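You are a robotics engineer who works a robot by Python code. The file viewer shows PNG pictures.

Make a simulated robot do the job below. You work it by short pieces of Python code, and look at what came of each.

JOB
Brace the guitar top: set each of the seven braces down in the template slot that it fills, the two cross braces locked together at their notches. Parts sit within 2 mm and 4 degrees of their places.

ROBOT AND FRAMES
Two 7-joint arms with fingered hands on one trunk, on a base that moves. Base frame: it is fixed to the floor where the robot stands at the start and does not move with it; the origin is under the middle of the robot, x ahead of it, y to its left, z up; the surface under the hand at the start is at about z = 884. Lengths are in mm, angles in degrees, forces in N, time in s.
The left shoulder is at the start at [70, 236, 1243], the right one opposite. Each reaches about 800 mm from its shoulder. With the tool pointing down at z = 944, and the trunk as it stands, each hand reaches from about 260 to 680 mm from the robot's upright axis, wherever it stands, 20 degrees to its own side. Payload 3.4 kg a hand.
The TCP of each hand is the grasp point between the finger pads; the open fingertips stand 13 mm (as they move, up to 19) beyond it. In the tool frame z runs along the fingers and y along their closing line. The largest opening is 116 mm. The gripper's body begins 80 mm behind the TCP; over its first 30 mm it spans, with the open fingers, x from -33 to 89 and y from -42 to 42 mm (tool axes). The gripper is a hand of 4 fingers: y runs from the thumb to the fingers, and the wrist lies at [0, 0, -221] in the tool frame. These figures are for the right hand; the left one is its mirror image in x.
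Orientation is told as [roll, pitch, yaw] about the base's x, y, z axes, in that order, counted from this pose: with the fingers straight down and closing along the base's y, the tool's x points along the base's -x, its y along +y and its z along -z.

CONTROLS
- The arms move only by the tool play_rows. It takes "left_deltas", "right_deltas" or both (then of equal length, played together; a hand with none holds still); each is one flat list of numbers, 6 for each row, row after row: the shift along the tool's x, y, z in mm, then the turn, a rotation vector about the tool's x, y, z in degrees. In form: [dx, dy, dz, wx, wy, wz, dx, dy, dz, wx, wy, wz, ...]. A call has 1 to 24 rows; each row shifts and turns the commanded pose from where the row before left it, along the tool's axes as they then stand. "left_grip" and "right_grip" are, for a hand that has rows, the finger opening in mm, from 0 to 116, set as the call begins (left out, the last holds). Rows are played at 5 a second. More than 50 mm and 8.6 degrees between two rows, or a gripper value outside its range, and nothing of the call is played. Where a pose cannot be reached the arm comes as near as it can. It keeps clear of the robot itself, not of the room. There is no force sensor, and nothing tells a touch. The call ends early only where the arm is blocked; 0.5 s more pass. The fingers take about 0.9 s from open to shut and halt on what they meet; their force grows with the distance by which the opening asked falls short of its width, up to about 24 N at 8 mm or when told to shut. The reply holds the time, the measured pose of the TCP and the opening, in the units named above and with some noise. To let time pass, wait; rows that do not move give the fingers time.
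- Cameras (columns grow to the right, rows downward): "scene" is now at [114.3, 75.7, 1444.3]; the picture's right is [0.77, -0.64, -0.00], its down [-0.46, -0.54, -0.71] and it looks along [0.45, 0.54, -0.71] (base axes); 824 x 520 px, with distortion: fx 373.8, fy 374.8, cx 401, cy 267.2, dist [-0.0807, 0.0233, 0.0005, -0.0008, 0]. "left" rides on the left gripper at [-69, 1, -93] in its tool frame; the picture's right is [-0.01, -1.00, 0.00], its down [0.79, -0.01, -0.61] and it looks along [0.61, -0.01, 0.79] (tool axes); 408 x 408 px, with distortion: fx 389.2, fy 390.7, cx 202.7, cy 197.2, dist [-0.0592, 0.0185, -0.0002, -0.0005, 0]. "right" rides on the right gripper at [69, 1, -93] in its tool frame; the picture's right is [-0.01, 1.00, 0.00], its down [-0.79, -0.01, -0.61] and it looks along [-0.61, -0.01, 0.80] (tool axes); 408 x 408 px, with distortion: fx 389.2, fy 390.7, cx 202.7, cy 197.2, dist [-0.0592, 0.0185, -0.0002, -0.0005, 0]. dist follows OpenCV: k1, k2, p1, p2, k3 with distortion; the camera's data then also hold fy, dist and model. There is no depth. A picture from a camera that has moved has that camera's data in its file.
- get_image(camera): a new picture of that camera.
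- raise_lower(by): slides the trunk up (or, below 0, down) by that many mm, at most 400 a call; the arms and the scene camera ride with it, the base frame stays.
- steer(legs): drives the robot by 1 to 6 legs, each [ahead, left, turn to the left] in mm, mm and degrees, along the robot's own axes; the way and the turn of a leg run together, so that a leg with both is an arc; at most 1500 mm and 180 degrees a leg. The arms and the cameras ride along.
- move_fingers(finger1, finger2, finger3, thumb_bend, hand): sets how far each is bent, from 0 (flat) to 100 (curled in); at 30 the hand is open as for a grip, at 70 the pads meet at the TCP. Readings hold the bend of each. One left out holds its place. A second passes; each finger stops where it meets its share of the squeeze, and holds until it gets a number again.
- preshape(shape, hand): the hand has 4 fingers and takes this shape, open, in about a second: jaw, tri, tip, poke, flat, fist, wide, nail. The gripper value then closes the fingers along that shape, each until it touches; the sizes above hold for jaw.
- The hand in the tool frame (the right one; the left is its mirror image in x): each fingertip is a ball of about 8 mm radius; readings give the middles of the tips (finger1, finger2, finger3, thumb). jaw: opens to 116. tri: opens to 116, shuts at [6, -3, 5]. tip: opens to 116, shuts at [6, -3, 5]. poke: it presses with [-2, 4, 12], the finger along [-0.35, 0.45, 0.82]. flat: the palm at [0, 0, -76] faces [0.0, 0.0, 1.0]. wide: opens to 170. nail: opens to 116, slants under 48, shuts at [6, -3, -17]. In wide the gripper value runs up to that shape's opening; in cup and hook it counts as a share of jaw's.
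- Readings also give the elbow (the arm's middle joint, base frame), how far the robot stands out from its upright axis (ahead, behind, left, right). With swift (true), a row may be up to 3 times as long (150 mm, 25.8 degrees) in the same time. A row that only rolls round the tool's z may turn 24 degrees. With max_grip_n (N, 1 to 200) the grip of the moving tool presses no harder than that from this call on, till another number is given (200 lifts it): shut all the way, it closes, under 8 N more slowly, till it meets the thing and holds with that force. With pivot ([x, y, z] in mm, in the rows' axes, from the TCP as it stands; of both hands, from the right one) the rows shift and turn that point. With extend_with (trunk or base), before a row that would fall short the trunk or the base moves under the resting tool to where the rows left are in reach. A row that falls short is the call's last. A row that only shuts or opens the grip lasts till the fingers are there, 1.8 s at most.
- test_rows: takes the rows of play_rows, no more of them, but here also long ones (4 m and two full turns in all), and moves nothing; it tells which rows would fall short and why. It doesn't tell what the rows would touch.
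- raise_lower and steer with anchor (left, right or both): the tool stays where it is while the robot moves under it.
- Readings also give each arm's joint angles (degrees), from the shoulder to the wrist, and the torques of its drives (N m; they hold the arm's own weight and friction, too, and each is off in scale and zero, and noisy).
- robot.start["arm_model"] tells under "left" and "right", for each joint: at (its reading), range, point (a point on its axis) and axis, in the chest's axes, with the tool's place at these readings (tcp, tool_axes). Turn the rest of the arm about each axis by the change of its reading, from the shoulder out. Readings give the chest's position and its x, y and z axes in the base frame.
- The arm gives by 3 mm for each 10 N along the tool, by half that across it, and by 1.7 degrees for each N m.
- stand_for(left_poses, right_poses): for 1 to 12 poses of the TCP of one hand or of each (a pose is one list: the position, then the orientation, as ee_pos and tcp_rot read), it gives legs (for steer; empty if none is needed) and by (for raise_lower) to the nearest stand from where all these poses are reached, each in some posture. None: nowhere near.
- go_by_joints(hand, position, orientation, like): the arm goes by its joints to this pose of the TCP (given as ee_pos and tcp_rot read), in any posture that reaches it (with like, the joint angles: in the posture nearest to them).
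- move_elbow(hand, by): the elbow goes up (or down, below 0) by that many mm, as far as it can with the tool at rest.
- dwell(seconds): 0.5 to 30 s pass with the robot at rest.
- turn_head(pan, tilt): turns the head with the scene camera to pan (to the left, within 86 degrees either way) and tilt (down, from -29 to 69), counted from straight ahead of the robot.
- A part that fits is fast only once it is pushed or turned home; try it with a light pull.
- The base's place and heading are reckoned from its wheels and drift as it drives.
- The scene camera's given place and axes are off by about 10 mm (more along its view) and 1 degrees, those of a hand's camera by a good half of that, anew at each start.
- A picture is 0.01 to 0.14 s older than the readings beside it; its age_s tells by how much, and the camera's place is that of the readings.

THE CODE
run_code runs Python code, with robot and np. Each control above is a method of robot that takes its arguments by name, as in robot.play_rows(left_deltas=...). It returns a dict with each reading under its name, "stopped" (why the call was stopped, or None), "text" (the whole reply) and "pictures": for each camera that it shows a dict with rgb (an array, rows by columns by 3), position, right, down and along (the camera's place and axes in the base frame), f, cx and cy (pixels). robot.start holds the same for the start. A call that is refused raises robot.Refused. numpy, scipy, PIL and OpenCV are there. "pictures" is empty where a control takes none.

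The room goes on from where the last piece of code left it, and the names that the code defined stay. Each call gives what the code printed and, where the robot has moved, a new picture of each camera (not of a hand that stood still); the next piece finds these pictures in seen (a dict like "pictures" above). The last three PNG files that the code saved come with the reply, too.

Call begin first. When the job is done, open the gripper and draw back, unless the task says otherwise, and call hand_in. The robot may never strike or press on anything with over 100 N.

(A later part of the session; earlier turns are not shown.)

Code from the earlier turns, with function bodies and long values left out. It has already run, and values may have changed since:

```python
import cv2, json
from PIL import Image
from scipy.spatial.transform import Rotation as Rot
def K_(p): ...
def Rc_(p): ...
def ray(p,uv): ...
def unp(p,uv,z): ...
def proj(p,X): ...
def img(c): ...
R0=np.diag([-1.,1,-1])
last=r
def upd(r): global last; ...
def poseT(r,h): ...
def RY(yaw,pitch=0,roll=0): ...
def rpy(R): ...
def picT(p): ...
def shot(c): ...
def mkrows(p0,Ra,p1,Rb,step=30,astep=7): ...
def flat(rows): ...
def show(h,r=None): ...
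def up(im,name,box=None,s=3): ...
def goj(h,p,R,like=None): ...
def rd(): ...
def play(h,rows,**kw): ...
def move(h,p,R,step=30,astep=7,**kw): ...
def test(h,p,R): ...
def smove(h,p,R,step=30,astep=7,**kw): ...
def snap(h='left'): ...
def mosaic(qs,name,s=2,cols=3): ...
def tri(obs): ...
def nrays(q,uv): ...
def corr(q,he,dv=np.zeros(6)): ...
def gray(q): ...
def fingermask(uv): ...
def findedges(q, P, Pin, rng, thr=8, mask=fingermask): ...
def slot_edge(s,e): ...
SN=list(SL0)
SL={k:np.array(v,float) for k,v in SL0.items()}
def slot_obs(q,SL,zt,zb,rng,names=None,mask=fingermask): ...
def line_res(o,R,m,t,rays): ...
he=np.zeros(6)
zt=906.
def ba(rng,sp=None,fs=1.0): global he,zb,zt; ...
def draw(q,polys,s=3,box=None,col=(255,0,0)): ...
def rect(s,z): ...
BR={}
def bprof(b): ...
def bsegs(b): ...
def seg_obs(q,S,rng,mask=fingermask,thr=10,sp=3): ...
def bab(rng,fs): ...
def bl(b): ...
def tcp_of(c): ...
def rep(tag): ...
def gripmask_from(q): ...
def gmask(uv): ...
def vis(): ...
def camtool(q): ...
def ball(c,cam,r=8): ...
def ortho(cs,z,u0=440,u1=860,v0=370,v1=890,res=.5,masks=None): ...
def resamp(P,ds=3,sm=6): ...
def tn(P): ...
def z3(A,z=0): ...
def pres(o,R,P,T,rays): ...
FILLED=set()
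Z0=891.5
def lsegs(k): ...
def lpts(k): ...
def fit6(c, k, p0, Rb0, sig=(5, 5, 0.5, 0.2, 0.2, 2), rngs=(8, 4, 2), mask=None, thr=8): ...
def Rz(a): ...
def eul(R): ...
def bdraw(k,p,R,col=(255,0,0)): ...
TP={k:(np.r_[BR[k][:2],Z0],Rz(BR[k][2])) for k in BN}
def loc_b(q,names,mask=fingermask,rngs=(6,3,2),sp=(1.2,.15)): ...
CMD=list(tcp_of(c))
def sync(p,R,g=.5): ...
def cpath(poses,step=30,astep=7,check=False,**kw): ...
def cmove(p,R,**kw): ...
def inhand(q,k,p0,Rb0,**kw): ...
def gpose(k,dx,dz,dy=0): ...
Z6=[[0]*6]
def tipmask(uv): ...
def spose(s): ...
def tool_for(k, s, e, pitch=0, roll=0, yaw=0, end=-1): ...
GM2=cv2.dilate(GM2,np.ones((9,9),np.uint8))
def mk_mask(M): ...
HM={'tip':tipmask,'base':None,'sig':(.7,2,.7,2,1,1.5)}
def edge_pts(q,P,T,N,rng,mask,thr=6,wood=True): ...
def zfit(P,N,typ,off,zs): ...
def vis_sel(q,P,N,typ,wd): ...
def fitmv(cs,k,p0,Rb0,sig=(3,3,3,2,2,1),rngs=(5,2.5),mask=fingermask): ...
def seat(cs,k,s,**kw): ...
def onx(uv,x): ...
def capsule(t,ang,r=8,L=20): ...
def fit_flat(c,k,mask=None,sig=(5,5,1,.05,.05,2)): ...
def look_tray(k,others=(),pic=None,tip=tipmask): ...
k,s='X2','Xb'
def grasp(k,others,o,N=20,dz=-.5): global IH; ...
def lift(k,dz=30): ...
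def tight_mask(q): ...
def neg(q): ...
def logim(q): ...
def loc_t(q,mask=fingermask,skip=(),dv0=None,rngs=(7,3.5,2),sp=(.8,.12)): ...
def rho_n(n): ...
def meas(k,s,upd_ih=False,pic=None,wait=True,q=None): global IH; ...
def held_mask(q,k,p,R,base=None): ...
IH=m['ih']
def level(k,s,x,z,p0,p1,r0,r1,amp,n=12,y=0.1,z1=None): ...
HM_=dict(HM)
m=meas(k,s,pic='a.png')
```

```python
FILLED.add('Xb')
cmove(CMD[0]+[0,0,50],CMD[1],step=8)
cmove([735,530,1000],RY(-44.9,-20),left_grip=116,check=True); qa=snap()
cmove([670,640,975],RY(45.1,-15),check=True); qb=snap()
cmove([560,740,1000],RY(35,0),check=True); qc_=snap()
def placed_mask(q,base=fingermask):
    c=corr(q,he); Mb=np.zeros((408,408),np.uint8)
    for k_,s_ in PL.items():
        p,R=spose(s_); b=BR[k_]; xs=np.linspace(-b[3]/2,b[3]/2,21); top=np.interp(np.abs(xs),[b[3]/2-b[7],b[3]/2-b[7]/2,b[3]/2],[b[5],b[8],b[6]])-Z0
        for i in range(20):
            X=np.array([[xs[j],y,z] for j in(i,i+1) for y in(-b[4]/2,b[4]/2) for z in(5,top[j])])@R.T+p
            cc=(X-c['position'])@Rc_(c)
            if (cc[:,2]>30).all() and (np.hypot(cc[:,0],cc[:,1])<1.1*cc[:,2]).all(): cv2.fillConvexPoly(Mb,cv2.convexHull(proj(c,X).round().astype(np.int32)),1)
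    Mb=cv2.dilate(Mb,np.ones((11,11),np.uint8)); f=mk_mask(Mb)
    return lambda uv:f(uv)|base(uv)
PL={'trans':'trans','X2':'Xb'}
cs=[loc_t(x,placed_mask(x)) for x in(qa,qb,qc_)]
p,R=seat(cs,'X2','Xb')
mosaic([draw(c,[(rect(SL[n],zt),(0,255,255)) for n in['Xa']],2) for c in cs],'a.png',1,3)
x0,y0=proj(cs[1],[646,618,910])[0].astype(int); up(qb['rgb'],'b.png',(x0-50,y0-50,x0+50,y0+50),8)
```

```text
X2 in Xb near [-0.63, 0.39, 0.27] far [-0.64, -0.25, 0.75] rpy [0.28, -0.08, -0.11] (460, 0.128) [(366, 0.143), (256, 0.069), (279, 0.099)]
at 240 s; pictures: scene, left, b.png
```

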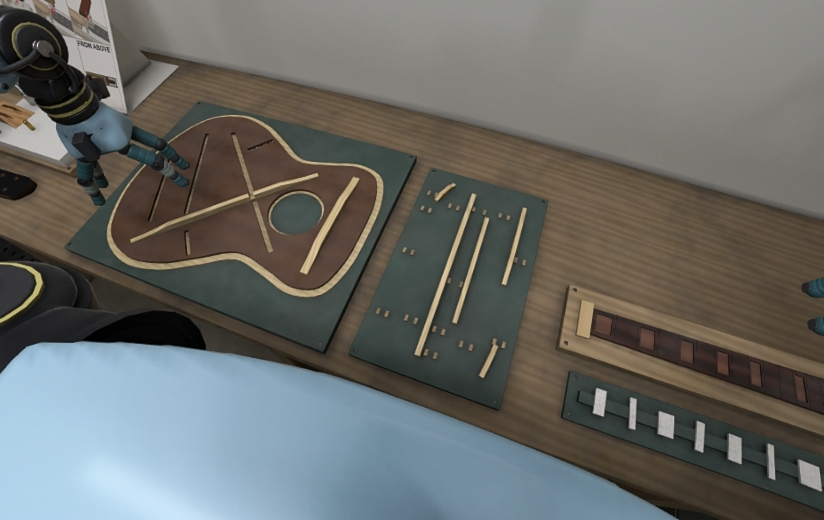

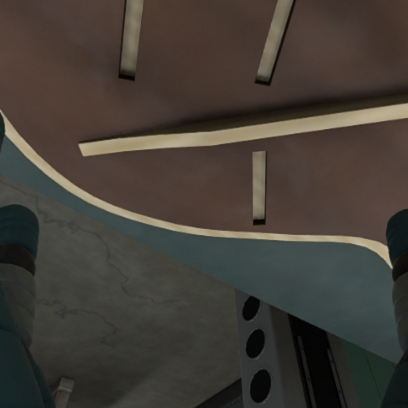

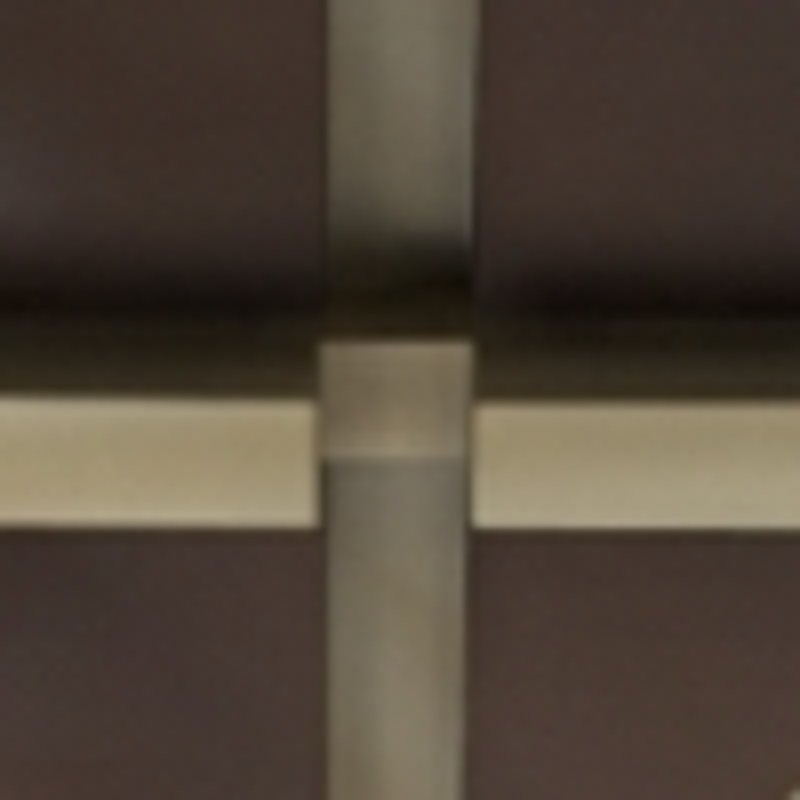

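```python
def approach(k,others,dx,dy=0,op=14,dz=18.2,tip=tipmask):
    cmove(*gpose(k,dx,85),check=True)
    cmove(*gpose(k,dx,70),left_grip=op); play('left',Z6*3)
    o=look_tray(k,others,tip=tip); sync(o['pt'],o['Rt'],.8)
    cmove(*gpose(k,dx,34,dy),step=10)
    o=look_tray(k,others,'a.png',tip=tip); sync(o['pt'],o['Rt'],.5)
    return o
k,s='X1','Xa'
cmove([620,500,1010],RY(10),check=True)
o=approach(k,['tone_l','tone_s'],-32.5,op=15)
```

```text
X1 tool rel brace [-30.21, -1.61, 71.78] rpy [-0.33, 0.13, -0.09] {'n': 88, 'ends': 4, 'med': 0.051, 'x': [-1.0, -0.01, -0.77, 0.0, -0.0, 0.01]} (175, 0.085) 14.9
X1 tool rel brace [-35.99, -0.65, 33.56] rpy [-0.18, -0.15, -0.05] {'n': 116, 'ends': 4, 'med': 0.065, 'x': [0.76, 0.03, 0.45, -0.0, 0.0, 0.0]} (170, 0.116) 15.4
at 250 s; pictures: scene, left, a.png
```

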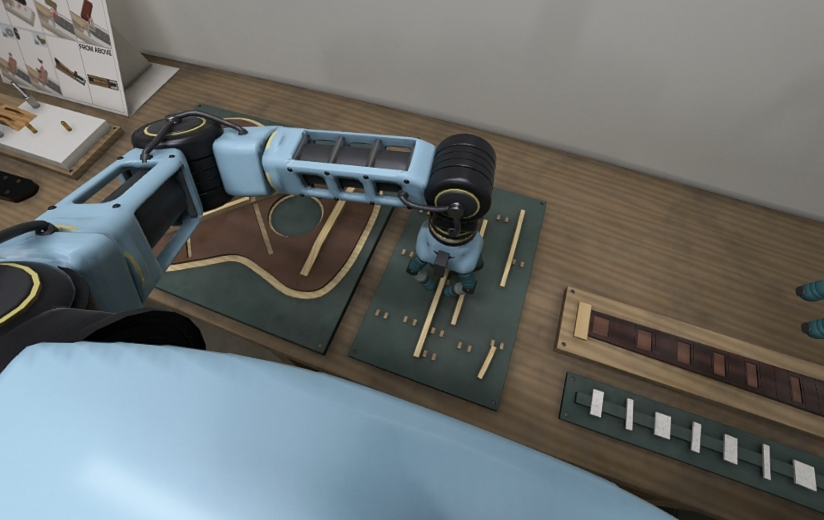

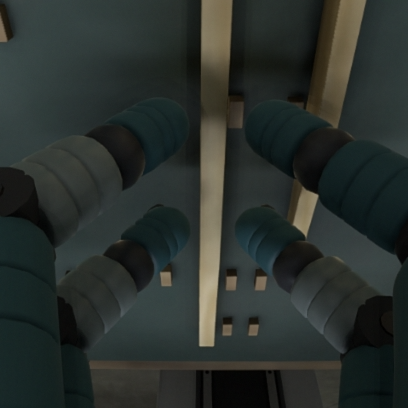

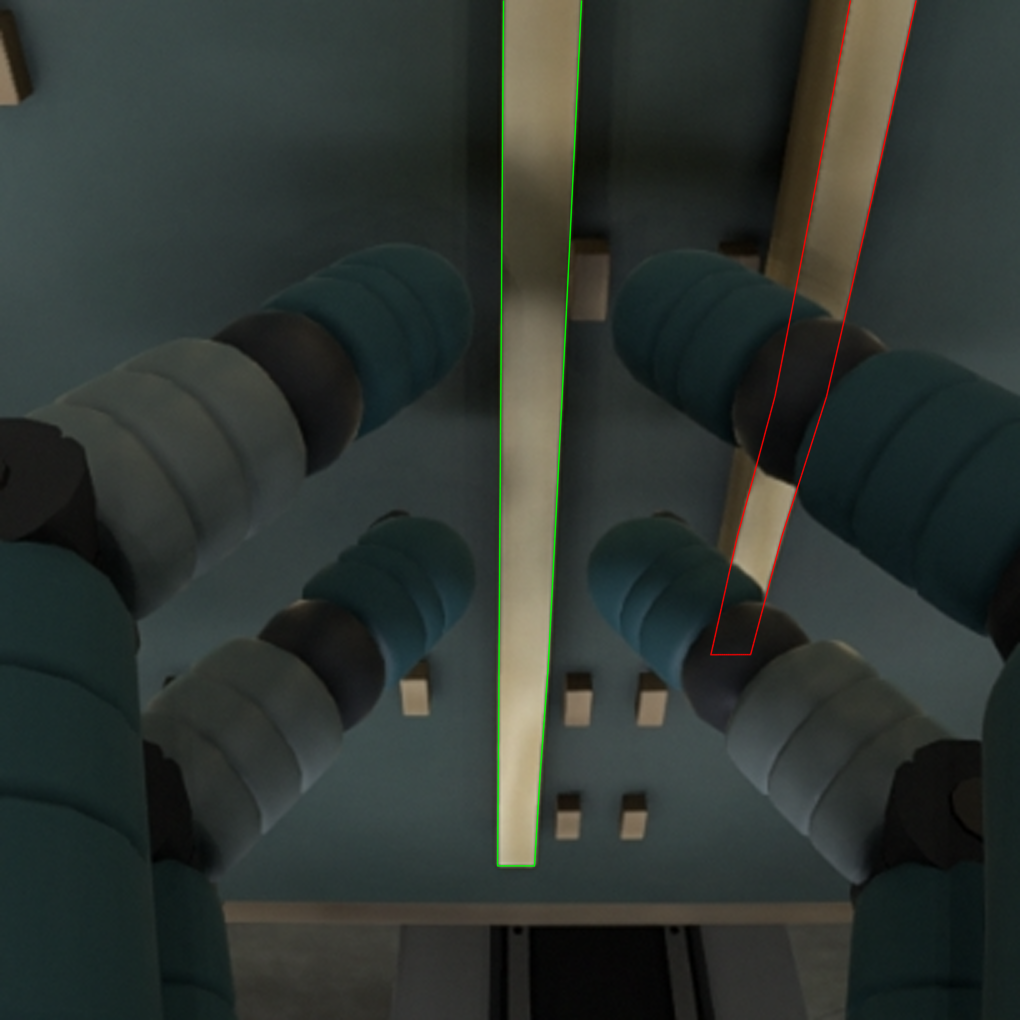

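```python
def descend(k,others,dx,dy=0,dz=18.2,tip=tipmask,tol=2):
    cmove(*gpose(k,dx,24,dy),step=3)
    o=look_tray(k,others,tip=tip); sync(o['pt'],o['Rt'],.5)
    assert abs(o['rel'][1]-dy)<tol and abs(o['rel'][0]-dx)<5 and not np.abs(o['p'][:2]-TP[k][0][:2]).max()>4
    cmove(*gpose(k,dx,dz,dy),step=2)
    o=look_tray(k,others,tip=tip); sync(o['pt'],o['Rt'],.3)
    return o
def grasp(k,o,N=20):
    global IH
    ih0=(o['Rt'].T@(TP[k][0]-o['pt']),o['Rt'].T@TP[k][1]); print('before',ih0[0],eul(R0.T@ih0[1]))
    play('left',Z6*6,left_grip=0,max_grip_n=5)
    play('left',Z6*4,left_grip=0,max_grip_n=N); print(last['left_gripper_width'],last['left_fingertips'])
    cmove(CMD[0]+[0,0,8],CMD[1],step=2); cmove(CMD[0]+[0,0,25],CMD[1],step=8)
    rd(); q=shot('left'); p,R,inf=inhand(q,k,ih0[0]-[0,0,1],ih0[1],sig=(.5,2,1.5,2,1,1.5),mask=HM['tip']); print('lifted',p,eul(R0.T@R),inf,last['left_gripper_width'])
    IH=(p,R); Image.fromarray(draw(camtool(q),bdraw(k,*IH),2.5)).save('a.png')
    return q
o=descend(k,['tone_l','tone_s'],-32.5,dz=18.4)
q=grasp(k,o)
```

```text
X1 tool rel brace [-31.53, 0.29, 23.34] rpy [-0.29, -0.03, -0.08] {'n': 126, 'ends': 4, 'med': 0.092, 'x': [0.5, 0.01, 0.26, 0.0, -0.0, -0.0]} (177, 0.111) 15.4
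X1 tool rel brace [-32.01, 0.49, 18.48] rpy [-0.25, 0.03, -0.11] {'n': 130, 'ends': 4, 'med': 0.105, 'x': [0.28, 0.01, 0.2, -0.0, -0.02, 0.0]} (178, 0.119) 15.4
before [-32.   -0.4  18.5] [ 0.2 -0.   0.1]
6.1 [[-19.1, 9.1, 3.9], [19.0, 9.2, 3.4], [18.7, -9.1, 3.5], [-19.0, -8.9, 2.5]]
lifted [-32.   -0.2  18.1] [-0.7  0.  -0.5] {'n': 130, 'ends': 4, 'med': 0.076, 'x': [0.02, 0.18, -0.61, -0.92, 0.07, -0.63]} 6.1
at 258 s; pictures: scene, left, a.png
```

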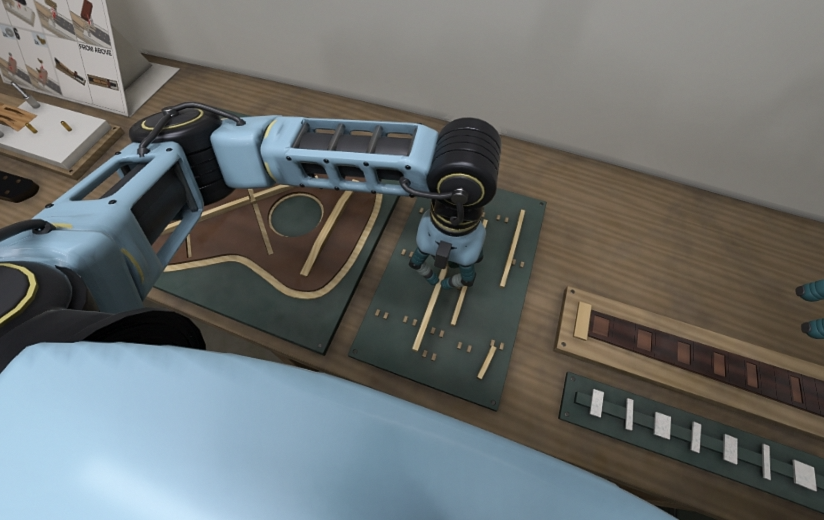

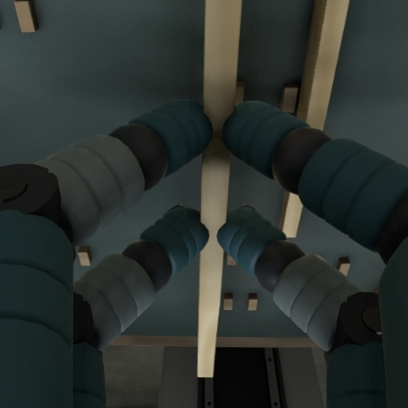

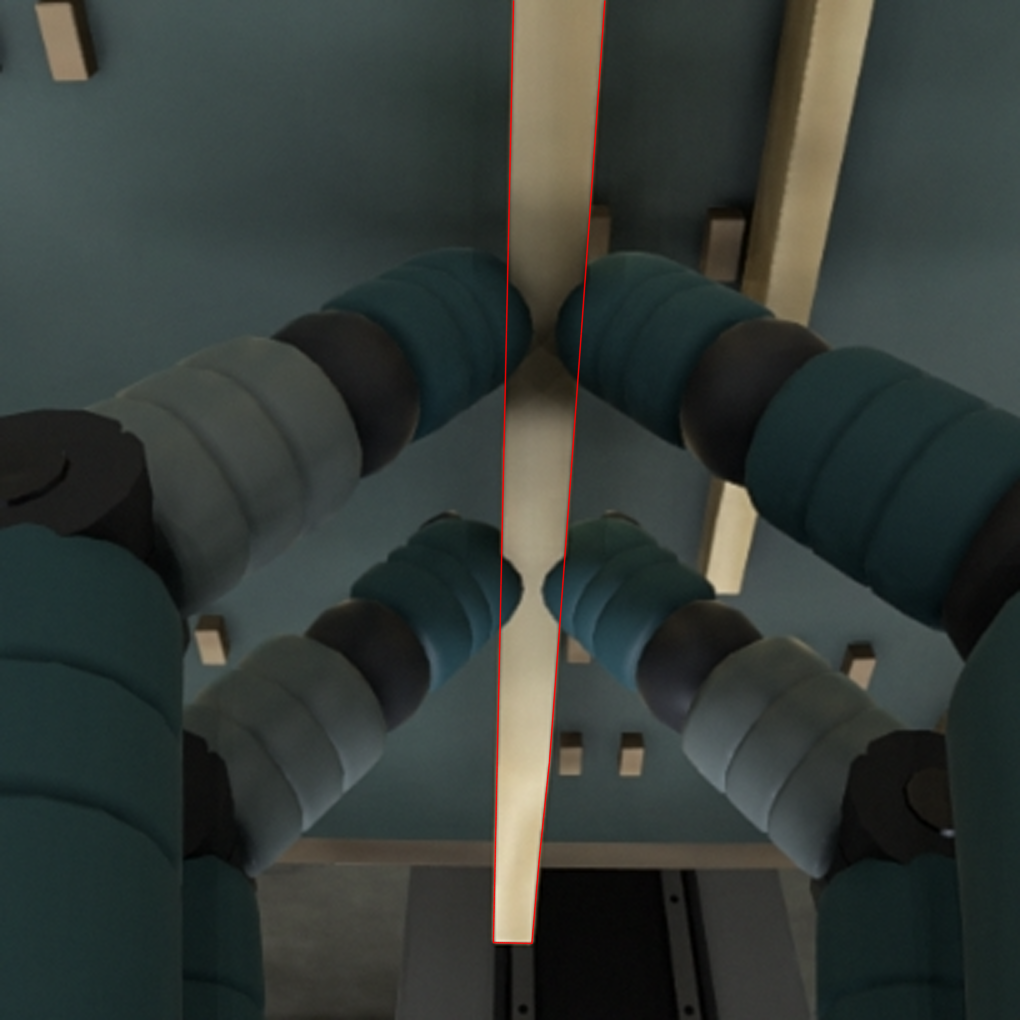

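```python
def tool_for_pose(pb,Rb):
    Rt=Rb@IH[1].T; return pb-Rt@IH[0],Rt
pb,Rb=TP[k]; pb=pb+[0,3,0]
cmove(*tool_for_pose(pb+[0,0,6],Rb),step=6)
cmove(*tool_for_pose(pb+[0,0,-.3],Rb),step=1.5)
play('left',Z6*5,left_grip=15)
rd(); q=shot('left'); c=loc_b(q,['tone_l'],mask=mk_mask(GM2),sp=(.7,.1)); TP[k]=(pb,Rb); p,R,inf=fit_flat(c,k,tipmask); print(p-pb,eul(R),inf)
TP[k]=(np.r_[p[:2],Z0],Rz(eul(R)[2]))
o=look_tray(k,['tone_l']); sync(o['pt'],o['Rt'],.5)
cmove(*gpose(k,-32.5,16.3),step=1)
o=look_tray(k,['tone_l']); sync(o['pt'],o['Rt'],.3)
q=grasp(k,o,N=18)
```

```text
[-1.3  2.6  1.8] [ 0.  -0.   0.4] {'n': 131, 'ends': 4, 'med': 0.07, 'x': [-1.31, 2.59, 1.84, 0.0, -0.01, 0.28]}
X1 tool rel brace [-32.36, -0.7, 17.72] rpy [-0.61, -0.34, 0.45] {'n': 131, 'ends': 4, 'med': 0.126, 'x': [1.0, 0.0, 0.59, -0.03, -0.01, -0.01]} (175, 0.118) 15.5
X1 tool rel brace [-34.22, 0.51, 15.83] rpy [-0.69, -0.27, -0.05] {'n': 128, 'ends': 4, 'med': 0.091, 'x': [1.08, 0.02, 0.59, -0.02, -0.01, -0.01]} (176, 0.111) 15.5
before [-34.1  -0.3  16. ] [0.7 0.3 0.1]
8.1 [[-19.4, 6.9, 2.6], [18.6, 9.0, 3.9], [18.5, -9.2, 4.7], [-19.9, -10.8, 2.4]]
lifted [-34.2  -1.4  15.6] [ 2.3  0.2 -2.4] {'n': 127, 'ends': 4, 'med': 0.106, 'x': [0.1, -1.15, -0.58, 1.64, -0.16, -2.42]} 8.1
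at 272 s; pictures: scene, left, a.png
```

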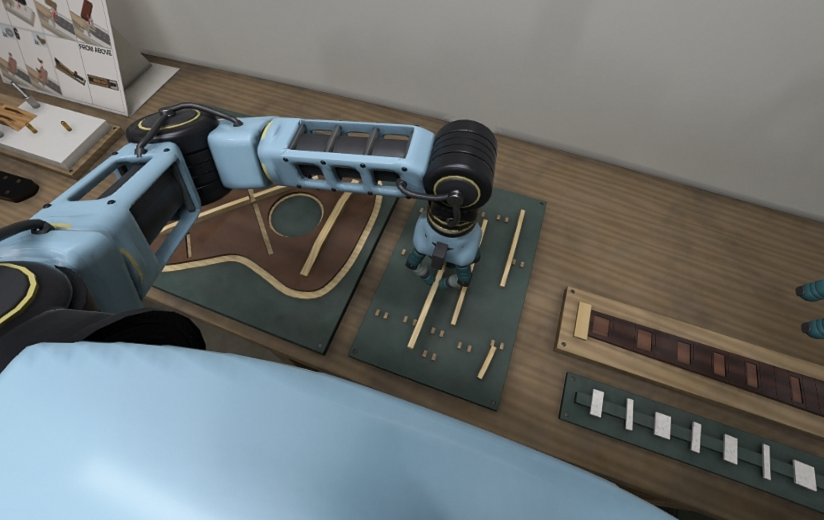

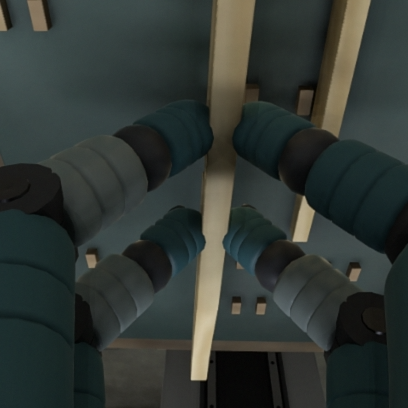

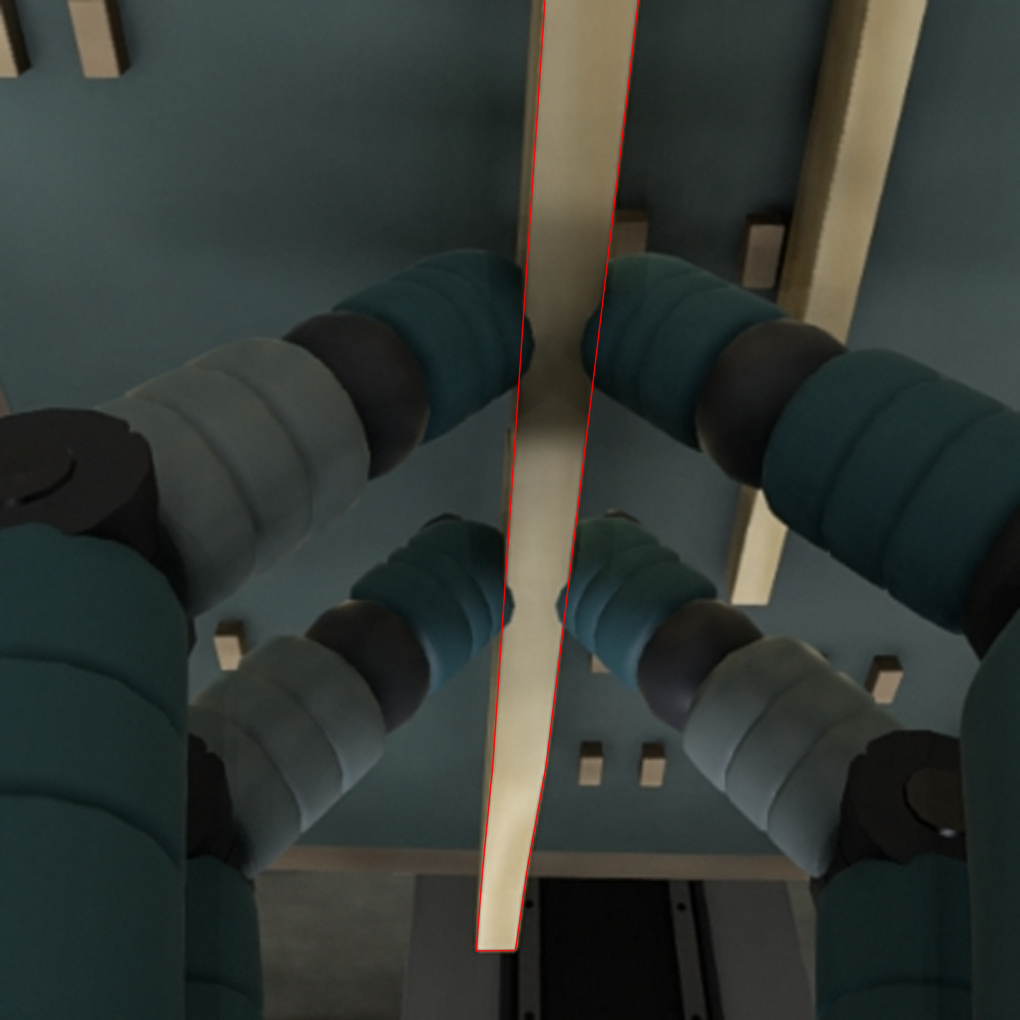

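```python
def bdraw(k,p,R,col=(255,0,0),bottom=False):
    o=[(np.array([A,B])@R.T+p,col) for A,B,_ in lsegs(k)]
    if bottom: o.append((rect([0,0,0,BR[k][3],BR[k][4]],0.)@R.T+p,(255,255,0)))
    return o
def meas(k,s,upd_ih=False,pic=None,wait=True,q=None):
    global IH
    if q is None:
        if wait: rd()
        q=shot('left')
    gray(q)
    p,R,inf=inhand(q,k,*IH,sig=HM['sig'],mask=HM['tip'],rngs=(12,6,3,2))
    c=loc_t(q,mask=placed_mask(q,mk_mask(held_mask(q,k,p,R,HM['base'])))); pt,Rt=tcp_of(c)
    ps,Rs=spose(s); pb=Rs.T@(pt+Rt@p-ps); Rb=Rs.T@Rt@R; L=BR[k][3]
    near=pb+Rb@[-L/2,0,0]+[L/2,0,0]; far=pb+Rb@[L/2,0,0]-[L/2,0,0]
    f2=lambda a:np.round(a,2).tolist()
    extra=f' cross {f2(pb+Rb@[-32.5,0,0]+[32.5,0,0])}' if k=='X1' else ''
    print(f'near {f2(near)} far {f2(far)}{extra} rpy {f2(eul(Rb))} | inhand {f2(p)} {f2(eul(R0.T@R))} n{inf["n"]}/{inf.get("ends")} | tool-cmd {f2(Rs.T@(pt-CMD[0]))} {f2(eul(Rs.T@Rt@CMD[1].T@Rs))} {c["fit"]} dv{np.round(c["dv"],1).tolist()} w{last["left_gripper_width"]} tq{last["left_joint torques"]}')
    if upd_ih: IH=(p,R)
    if pic:
        cc=dict(c); cc['rgb']=np.clip(255*(c['rgb']/255.)**.65,0,255).astype(np.uint8)
        im=draw(cc,bdraw(k,pt+Rt@p,Rt@R,bottom=HM.get('bottom',False))+[(rect(SL[n],zt),(0,255,255)) for n in SN if n not in FILLED]+sum([bdraw(k_,*spose(s_),(255,0,255)) for k_,s_ in PL.items()],[]),2.5)
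        for u in c['uv']: cv2.circle(im,(int((u[0]+.5)*2.5),int((u[1]+.5)*2.5)),1,(0,255,0),-1)
        Image.fromarray(im).save(pic)
    return dict(q=q,c=c,pt=pt,Rt=Rt,near=near,far=far,Rb=Rb,ih=(p,R),pb=pb)
def carry(k,s,z=22):
    cmove(CMD[0]+[0,0,40],CMD[1],step=12)
    cmove(*tool_for(k,s,[3,0,65]),step=20,astep=3,check=True)
    cmove(*tool_for(k,s,[3,0,z]),step=10)
    rd(); q=shot('left'); HM['base']=tight_mask(q); HM['base'][255:300,380:]=1
    m=meas(k,s,True,'a.png',q=q); sync(m['pt'],m['Rt'],.7); return m
HM['bottom']=True
m=carry(k,s,26); show('left')
```

```text
near [3.92, 0.78, 32.17] far [3.89, -2.11, 35.2] cross [3.91, -0.36, 33.37] rpy [1.33, -0.55, -0.52] | inhand [-34.14, -1.7, 15.73] [2.65, 0.32, -2.76] n126/3 | tool-cmd [0.8, -0.57, 7.42] [0.99, -0.69, -0.13] (84, 0.097) dv[0.1, -1.3, -0.2, 0.0, -0.0, 0.0] w7.7 tq[7.84, 5.64, 5.98, 0.24, -0.03, -0.13, -0.05]
left p [647.7 618.  949.5] rpy [-1.4, -0.9, 47.4] w 7.7 J [56.1, 85.8, -66.7, 107.4, -95.8, 79.0, -21.1]
at 280 s; pictures: scene, left, a.png
```

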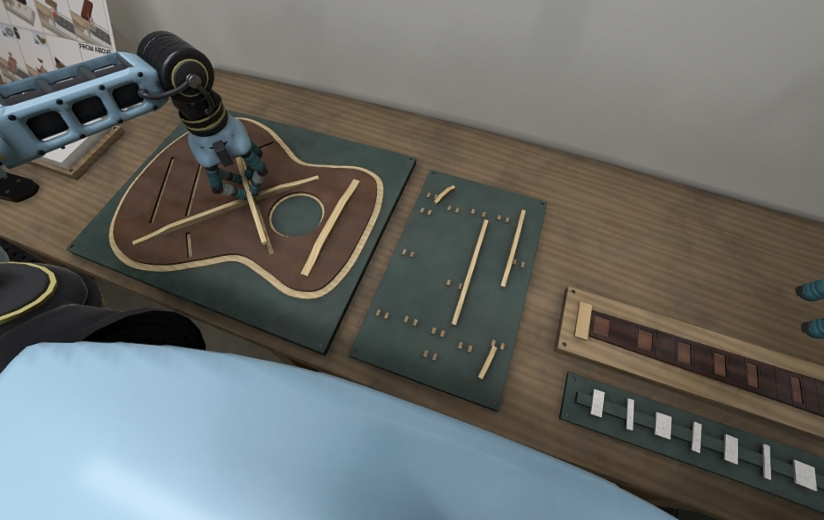

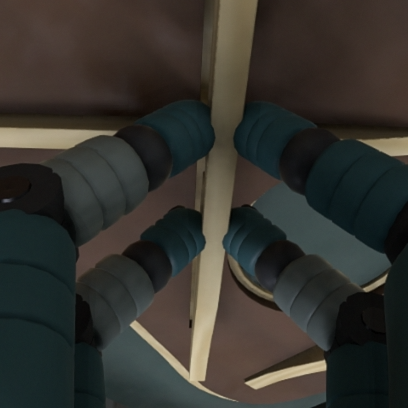

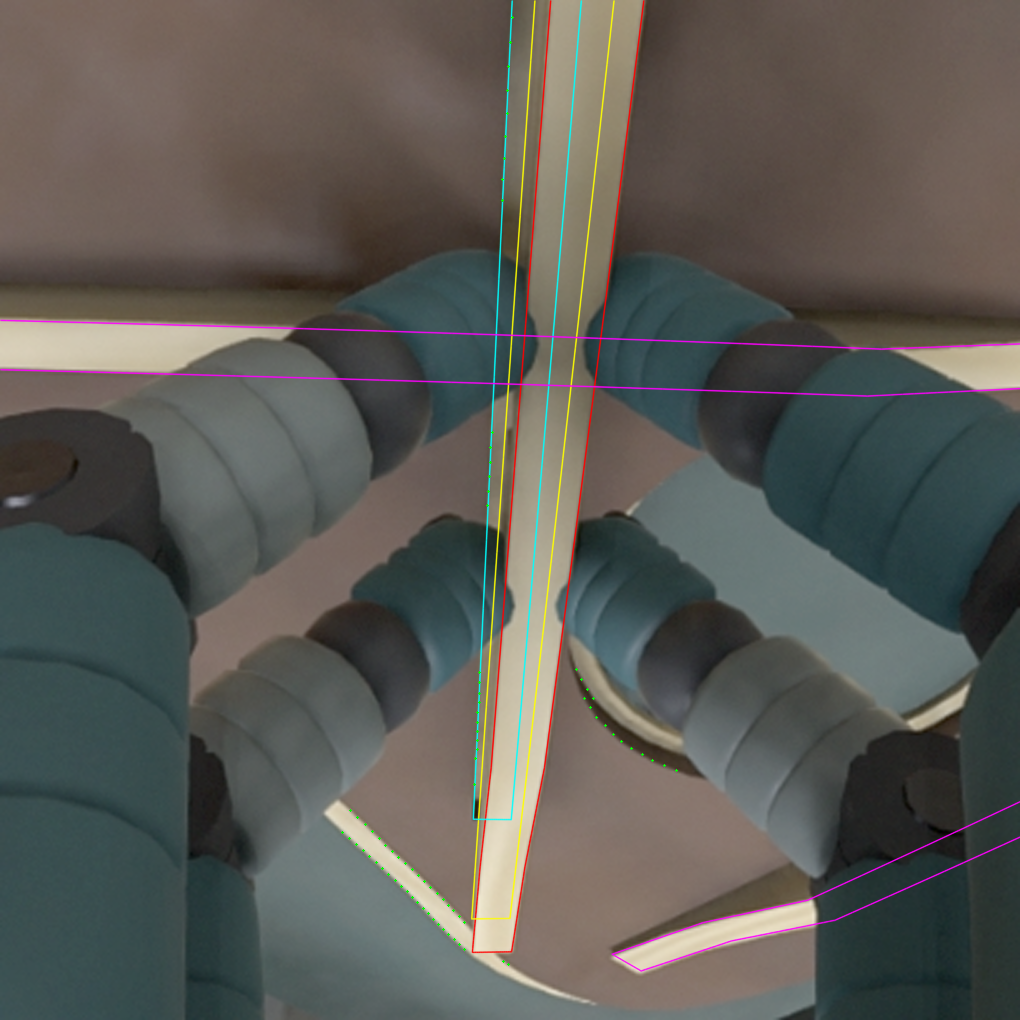

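```python
sync(m['pt'],m['Rt'],.8)
def tool_x(e,pitch=0,roll=0,yaw=0):
    ps,Rs=spose('Xa'); Rb=Rs@Rot.from_euler('xyz',[roll,pitch,yaw],degrees=True).as_matrix()
    pb=ps+Rs@(np.array(e,float)+[-32.5,0,0])-Rb@[-32.5,0,0]; return tool_for_pose(pb,Rb)
cmove(*tool_x([3.5,-.8,20],pitch=-2.3,roll=-4),step=4,astep=2)
m=meas(k,s,True,'a.png'); sync(m['pt'],m['Rt'],.5)
```

```text
near [3.4, -0.38, 16.34] far [3.24, -0.3, 26.31] cross [3.33, -0.35, 20.3] rpy [-3.6, -1.81, 0.02] | inhand [-33.92, -1.68, 15.87] [2.69, 0.73, -2.73] n128/4 | tool-cmd [0.08, 0.35, 0.23] [0.36, 0.08, 0.05] (101, 0.109) dv[-1.2, -0.2, -0.9, -0.1, -0.1, 0.0] w7.7 tq[7.39, 6.06, 5.89, 0.16, -0.02, -0.22, -0.06]
at 282 s; pictures: scene, left, a.png
```

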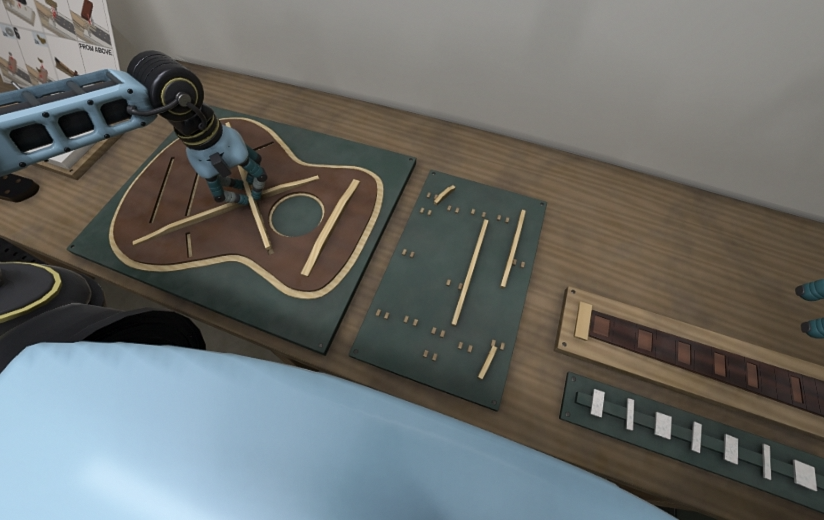

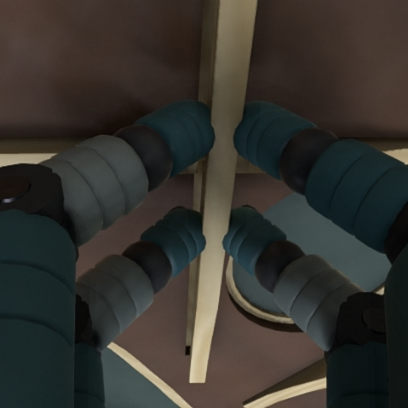

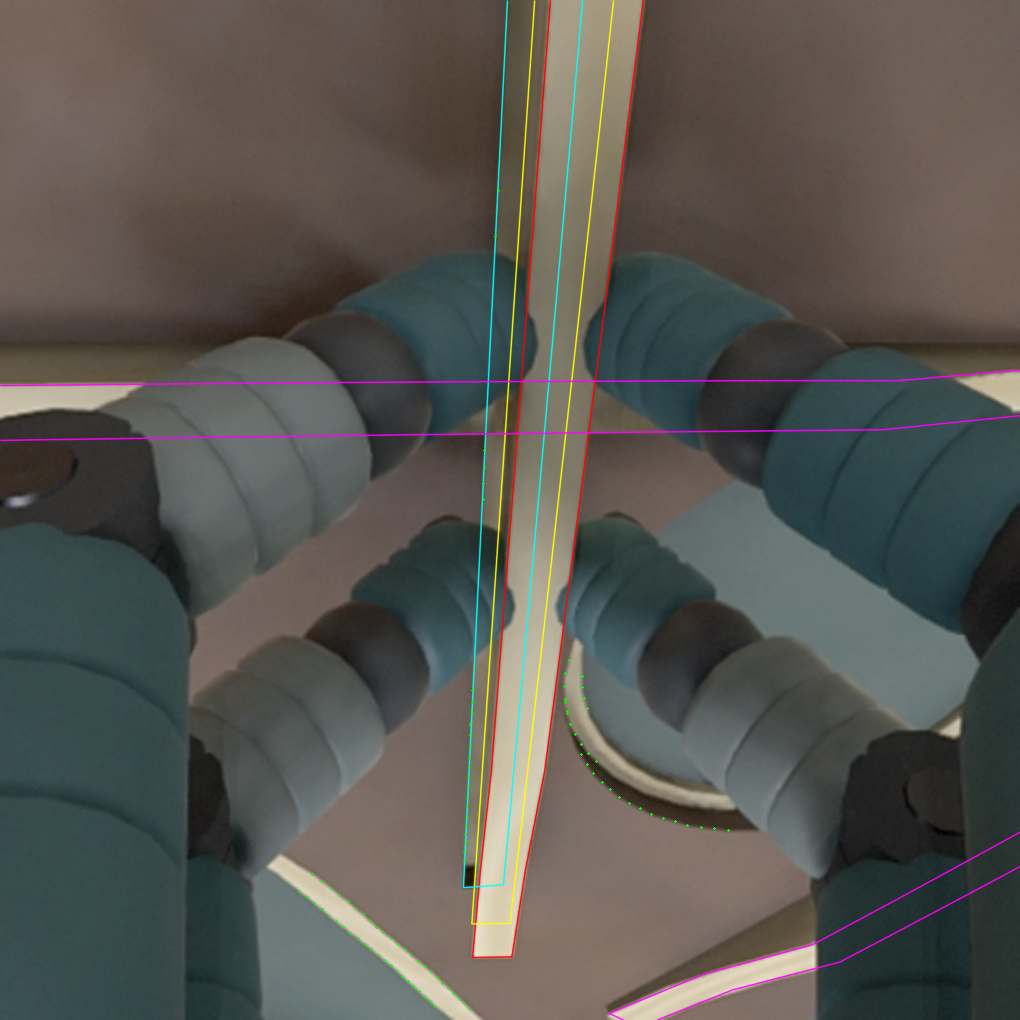

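```python
cmove(*tool_x([3.5,-.7,15.2],pitch=-2.3,roll=-4),step=2)
m=meas(k,s)
cmove(*tool_x([3.5,1.2,13],pitch=-2.3,roll=-4),step=.6)
m=meas(k,s,pic='a.png')
```

```text
near [4.75, -0.06, 10.17] far [4.5, -0.08, 22.62] cross [4.65, -0.07, 15.11] rpy [-3.88, -2.26, -0.0] | inhand [-33.81, -1.69, 15.89] [2.7, 0.73, -2.79] n128/4 | tool-cmd [1.27, 0.59, -0.06] [0.11, 0.04, 0.05] (88, 0.139) dv[0.4, -1.5, -0.6, 0.0, -0.1, -0.0] w7.7 tq[7.18, 5.61, 5.83, 0.11, -0.01, -0.22, -0.06]
near [4.47, 0.52, 7.54] far [4.23, 0.58, 19.95] cross [4.38, 0.54, 12.47] rpy [-4.29, -2.26, 0.01] | inhand [-33.79, -1.87, 15.78] [2.25, 0.71, -2.77] n128/4 | tool-cmd [1.02, -0.53, -0.61] [0.15, 0.07, 0.05] (69, 0.156) dv[-0.2, -0.6, -0.4, -0.0, -0.1, -0.0] w7.7 tq[6.34, 7.12, 5.21, -0.03, -0.19, 0.18, -0.08]
at 285 s; pictures: scene, left, a.png
```

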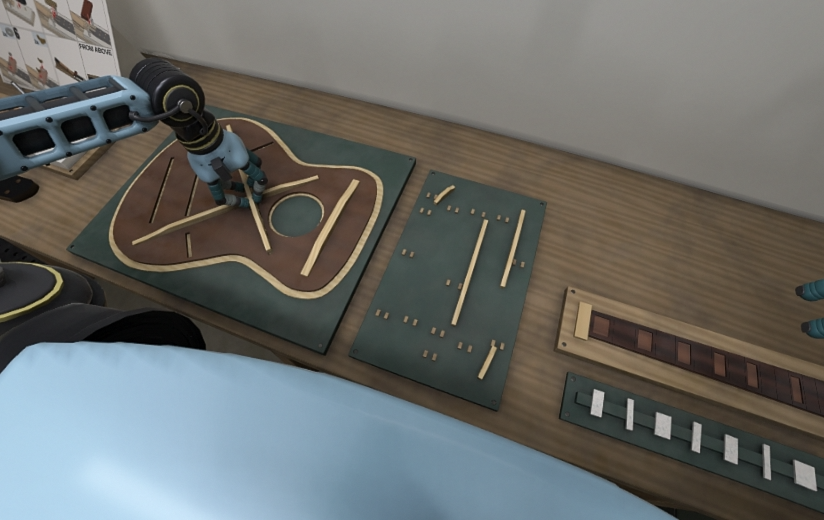

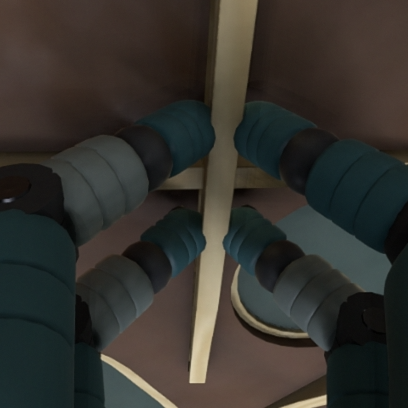

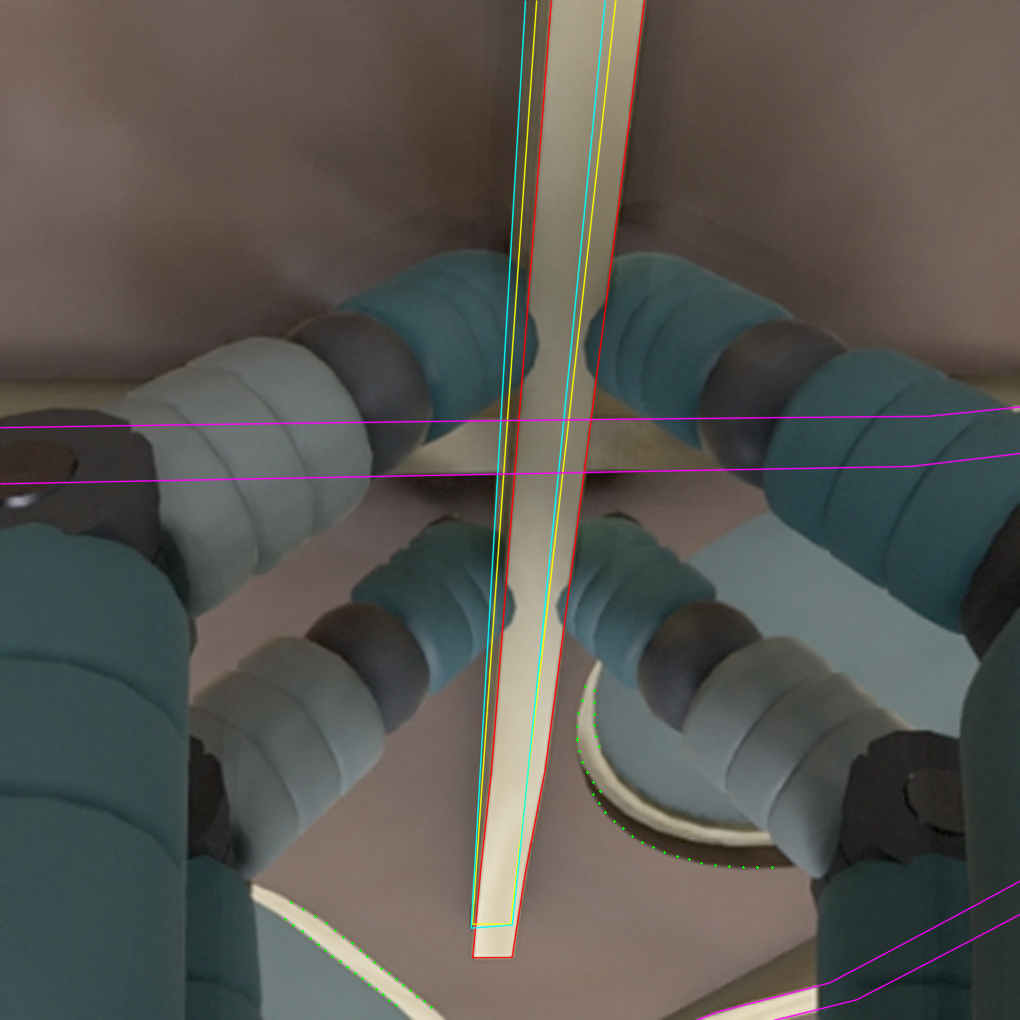

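```python
cmove(*tool_x([3,.4,10.3],pitch=-2.7,roll=-3,yaw=.5),step=1)
m=meas(k,s)
cmove(*tool_x([3,.4,9.2],pitch=-3,roll=-3,yaw=-.3),step=.5,astep=.15)
m=meas(k,s,pic='a.png')
if m['near'][2]<3.8:
    cmove(*tool_x([-2,.3,9.2],pitch=-3,roll=-1.5,yaw=0),step=1,astep=.5)
    m=meas(k,s,pic='a.png')
```

```text
near [3.85, -0.11, 3.83] far [3.55, -0.07, 17.67] cross [3.73, -0.1, 9.32] rpy [-3.34, -2.52, 0.01] | inhand [-33.77, -1.92, 15.79] [2.29, 0.7, -3.22] n125/4 | tool-cmd [0.94, -0.54, -1.02] [0.03, 0.27, -0.0] (68, 0.121) dv[-0.5, -0.1, -0.1, -0.0, -0.0, -0.0] w7.6 tq[7.29, 5.53, 5.89, 0.35, 0.05, -0.28, -0.04]
near [3.56, 0.41, 2.82] far [3.18, -0.78, 18.3] cross [3.41, -0.06, 8.96] rpy [-3.48, -2.81, -0.22] | inhand [-33.75, -1.72, 15.61] [2.35, 0.64, -2.95] n126/4 | tool-cmd [0.65, -0.52, -0.42] [-0.15, 0.3, 0.28] (68, 0.139) dv[0.3, -0.4, -0.6, -0.0, -0.1, -0.0] w7.7 tq[6.71, 5.65, 5.3, 0.24, -0.03, -0.2, -0.07]
near [-0.15, 0.45, 1.82] far [-0.72, 1.02, 20.68] cross [-0.38, 0.68, 9.31] rpy [-2.22, -3.43, 0.1] | inhand [-33.87, -1.66, 15.44] [2.03, 0.09, -2.77] n129/4 | tool-cmd [1.74, 0.34, 0.05] [-0.05, 0.21, 0.09] (65, 0.145) dv[0.5, -1.0, -0.5, -0.0, -0.1, 0.0] w7.7 tq[6.51, 5.89, 5.14, 1.08, 0.4, 0.1, -0.08]
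at 290 s; pictures: scene, left, a.png
```

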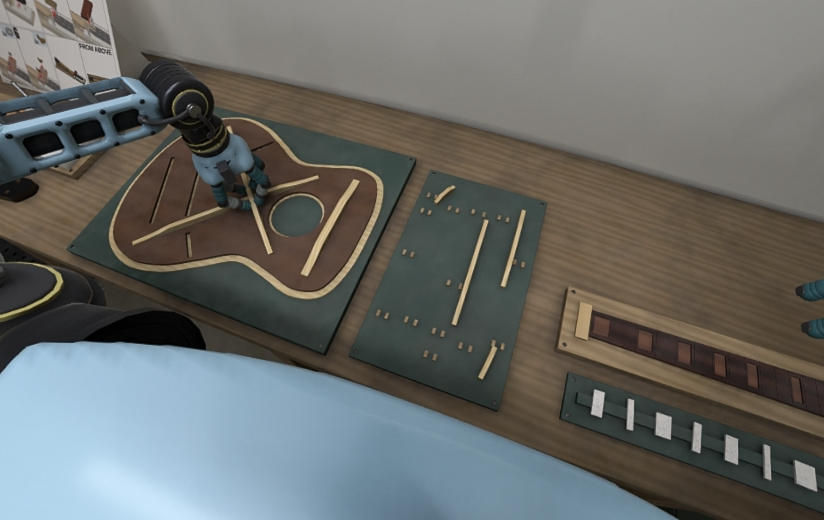

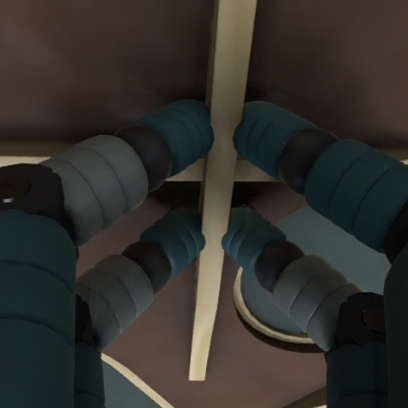

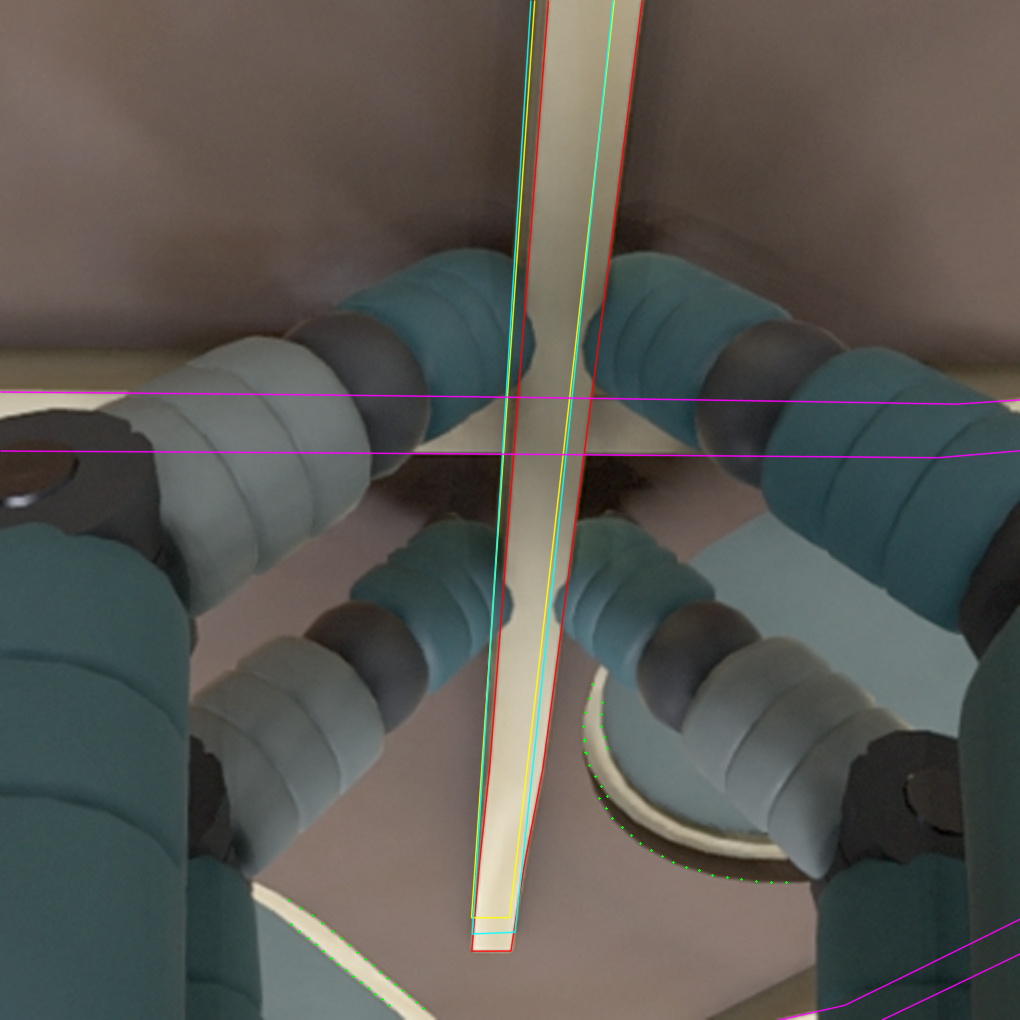

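```python
level(k,s,-1.4,2.5,-3,-1.7,-1.5,-1,.15,n=6,y=.3)
m=meas(k,s,pic='a.png')
if m['pb'][2]<8.3:
    level(k,s,-1.3,2.5,-1.7,-.6,-1,0,.25,n=12,y=.3)
    m=meas(k,s,pic='a.png')
```

```text
near [-0.06, 0.56, 1.89] far [-0.48, -0.23, 18.08] cross [-0.22, 0.25, 8.32] rpy [-0.86, -2.94, -0.14] | inhand [-33.82, -1.61, 15.04] [2.91, -0.16, -2.97] n129/4 | tool-cmd [1.25, -0.24, 1.78] [-0.09, -0.34, 0.03] (70, 0.166) dv[0.5, -1.5, -0.6, -0.0, -0.1, -0.0] w7.7 tq[5.66, 4.27, 4.17, 1.03, 0.51, -0.15, -0.02]
at 292 s; pictures: scene, a.png
```

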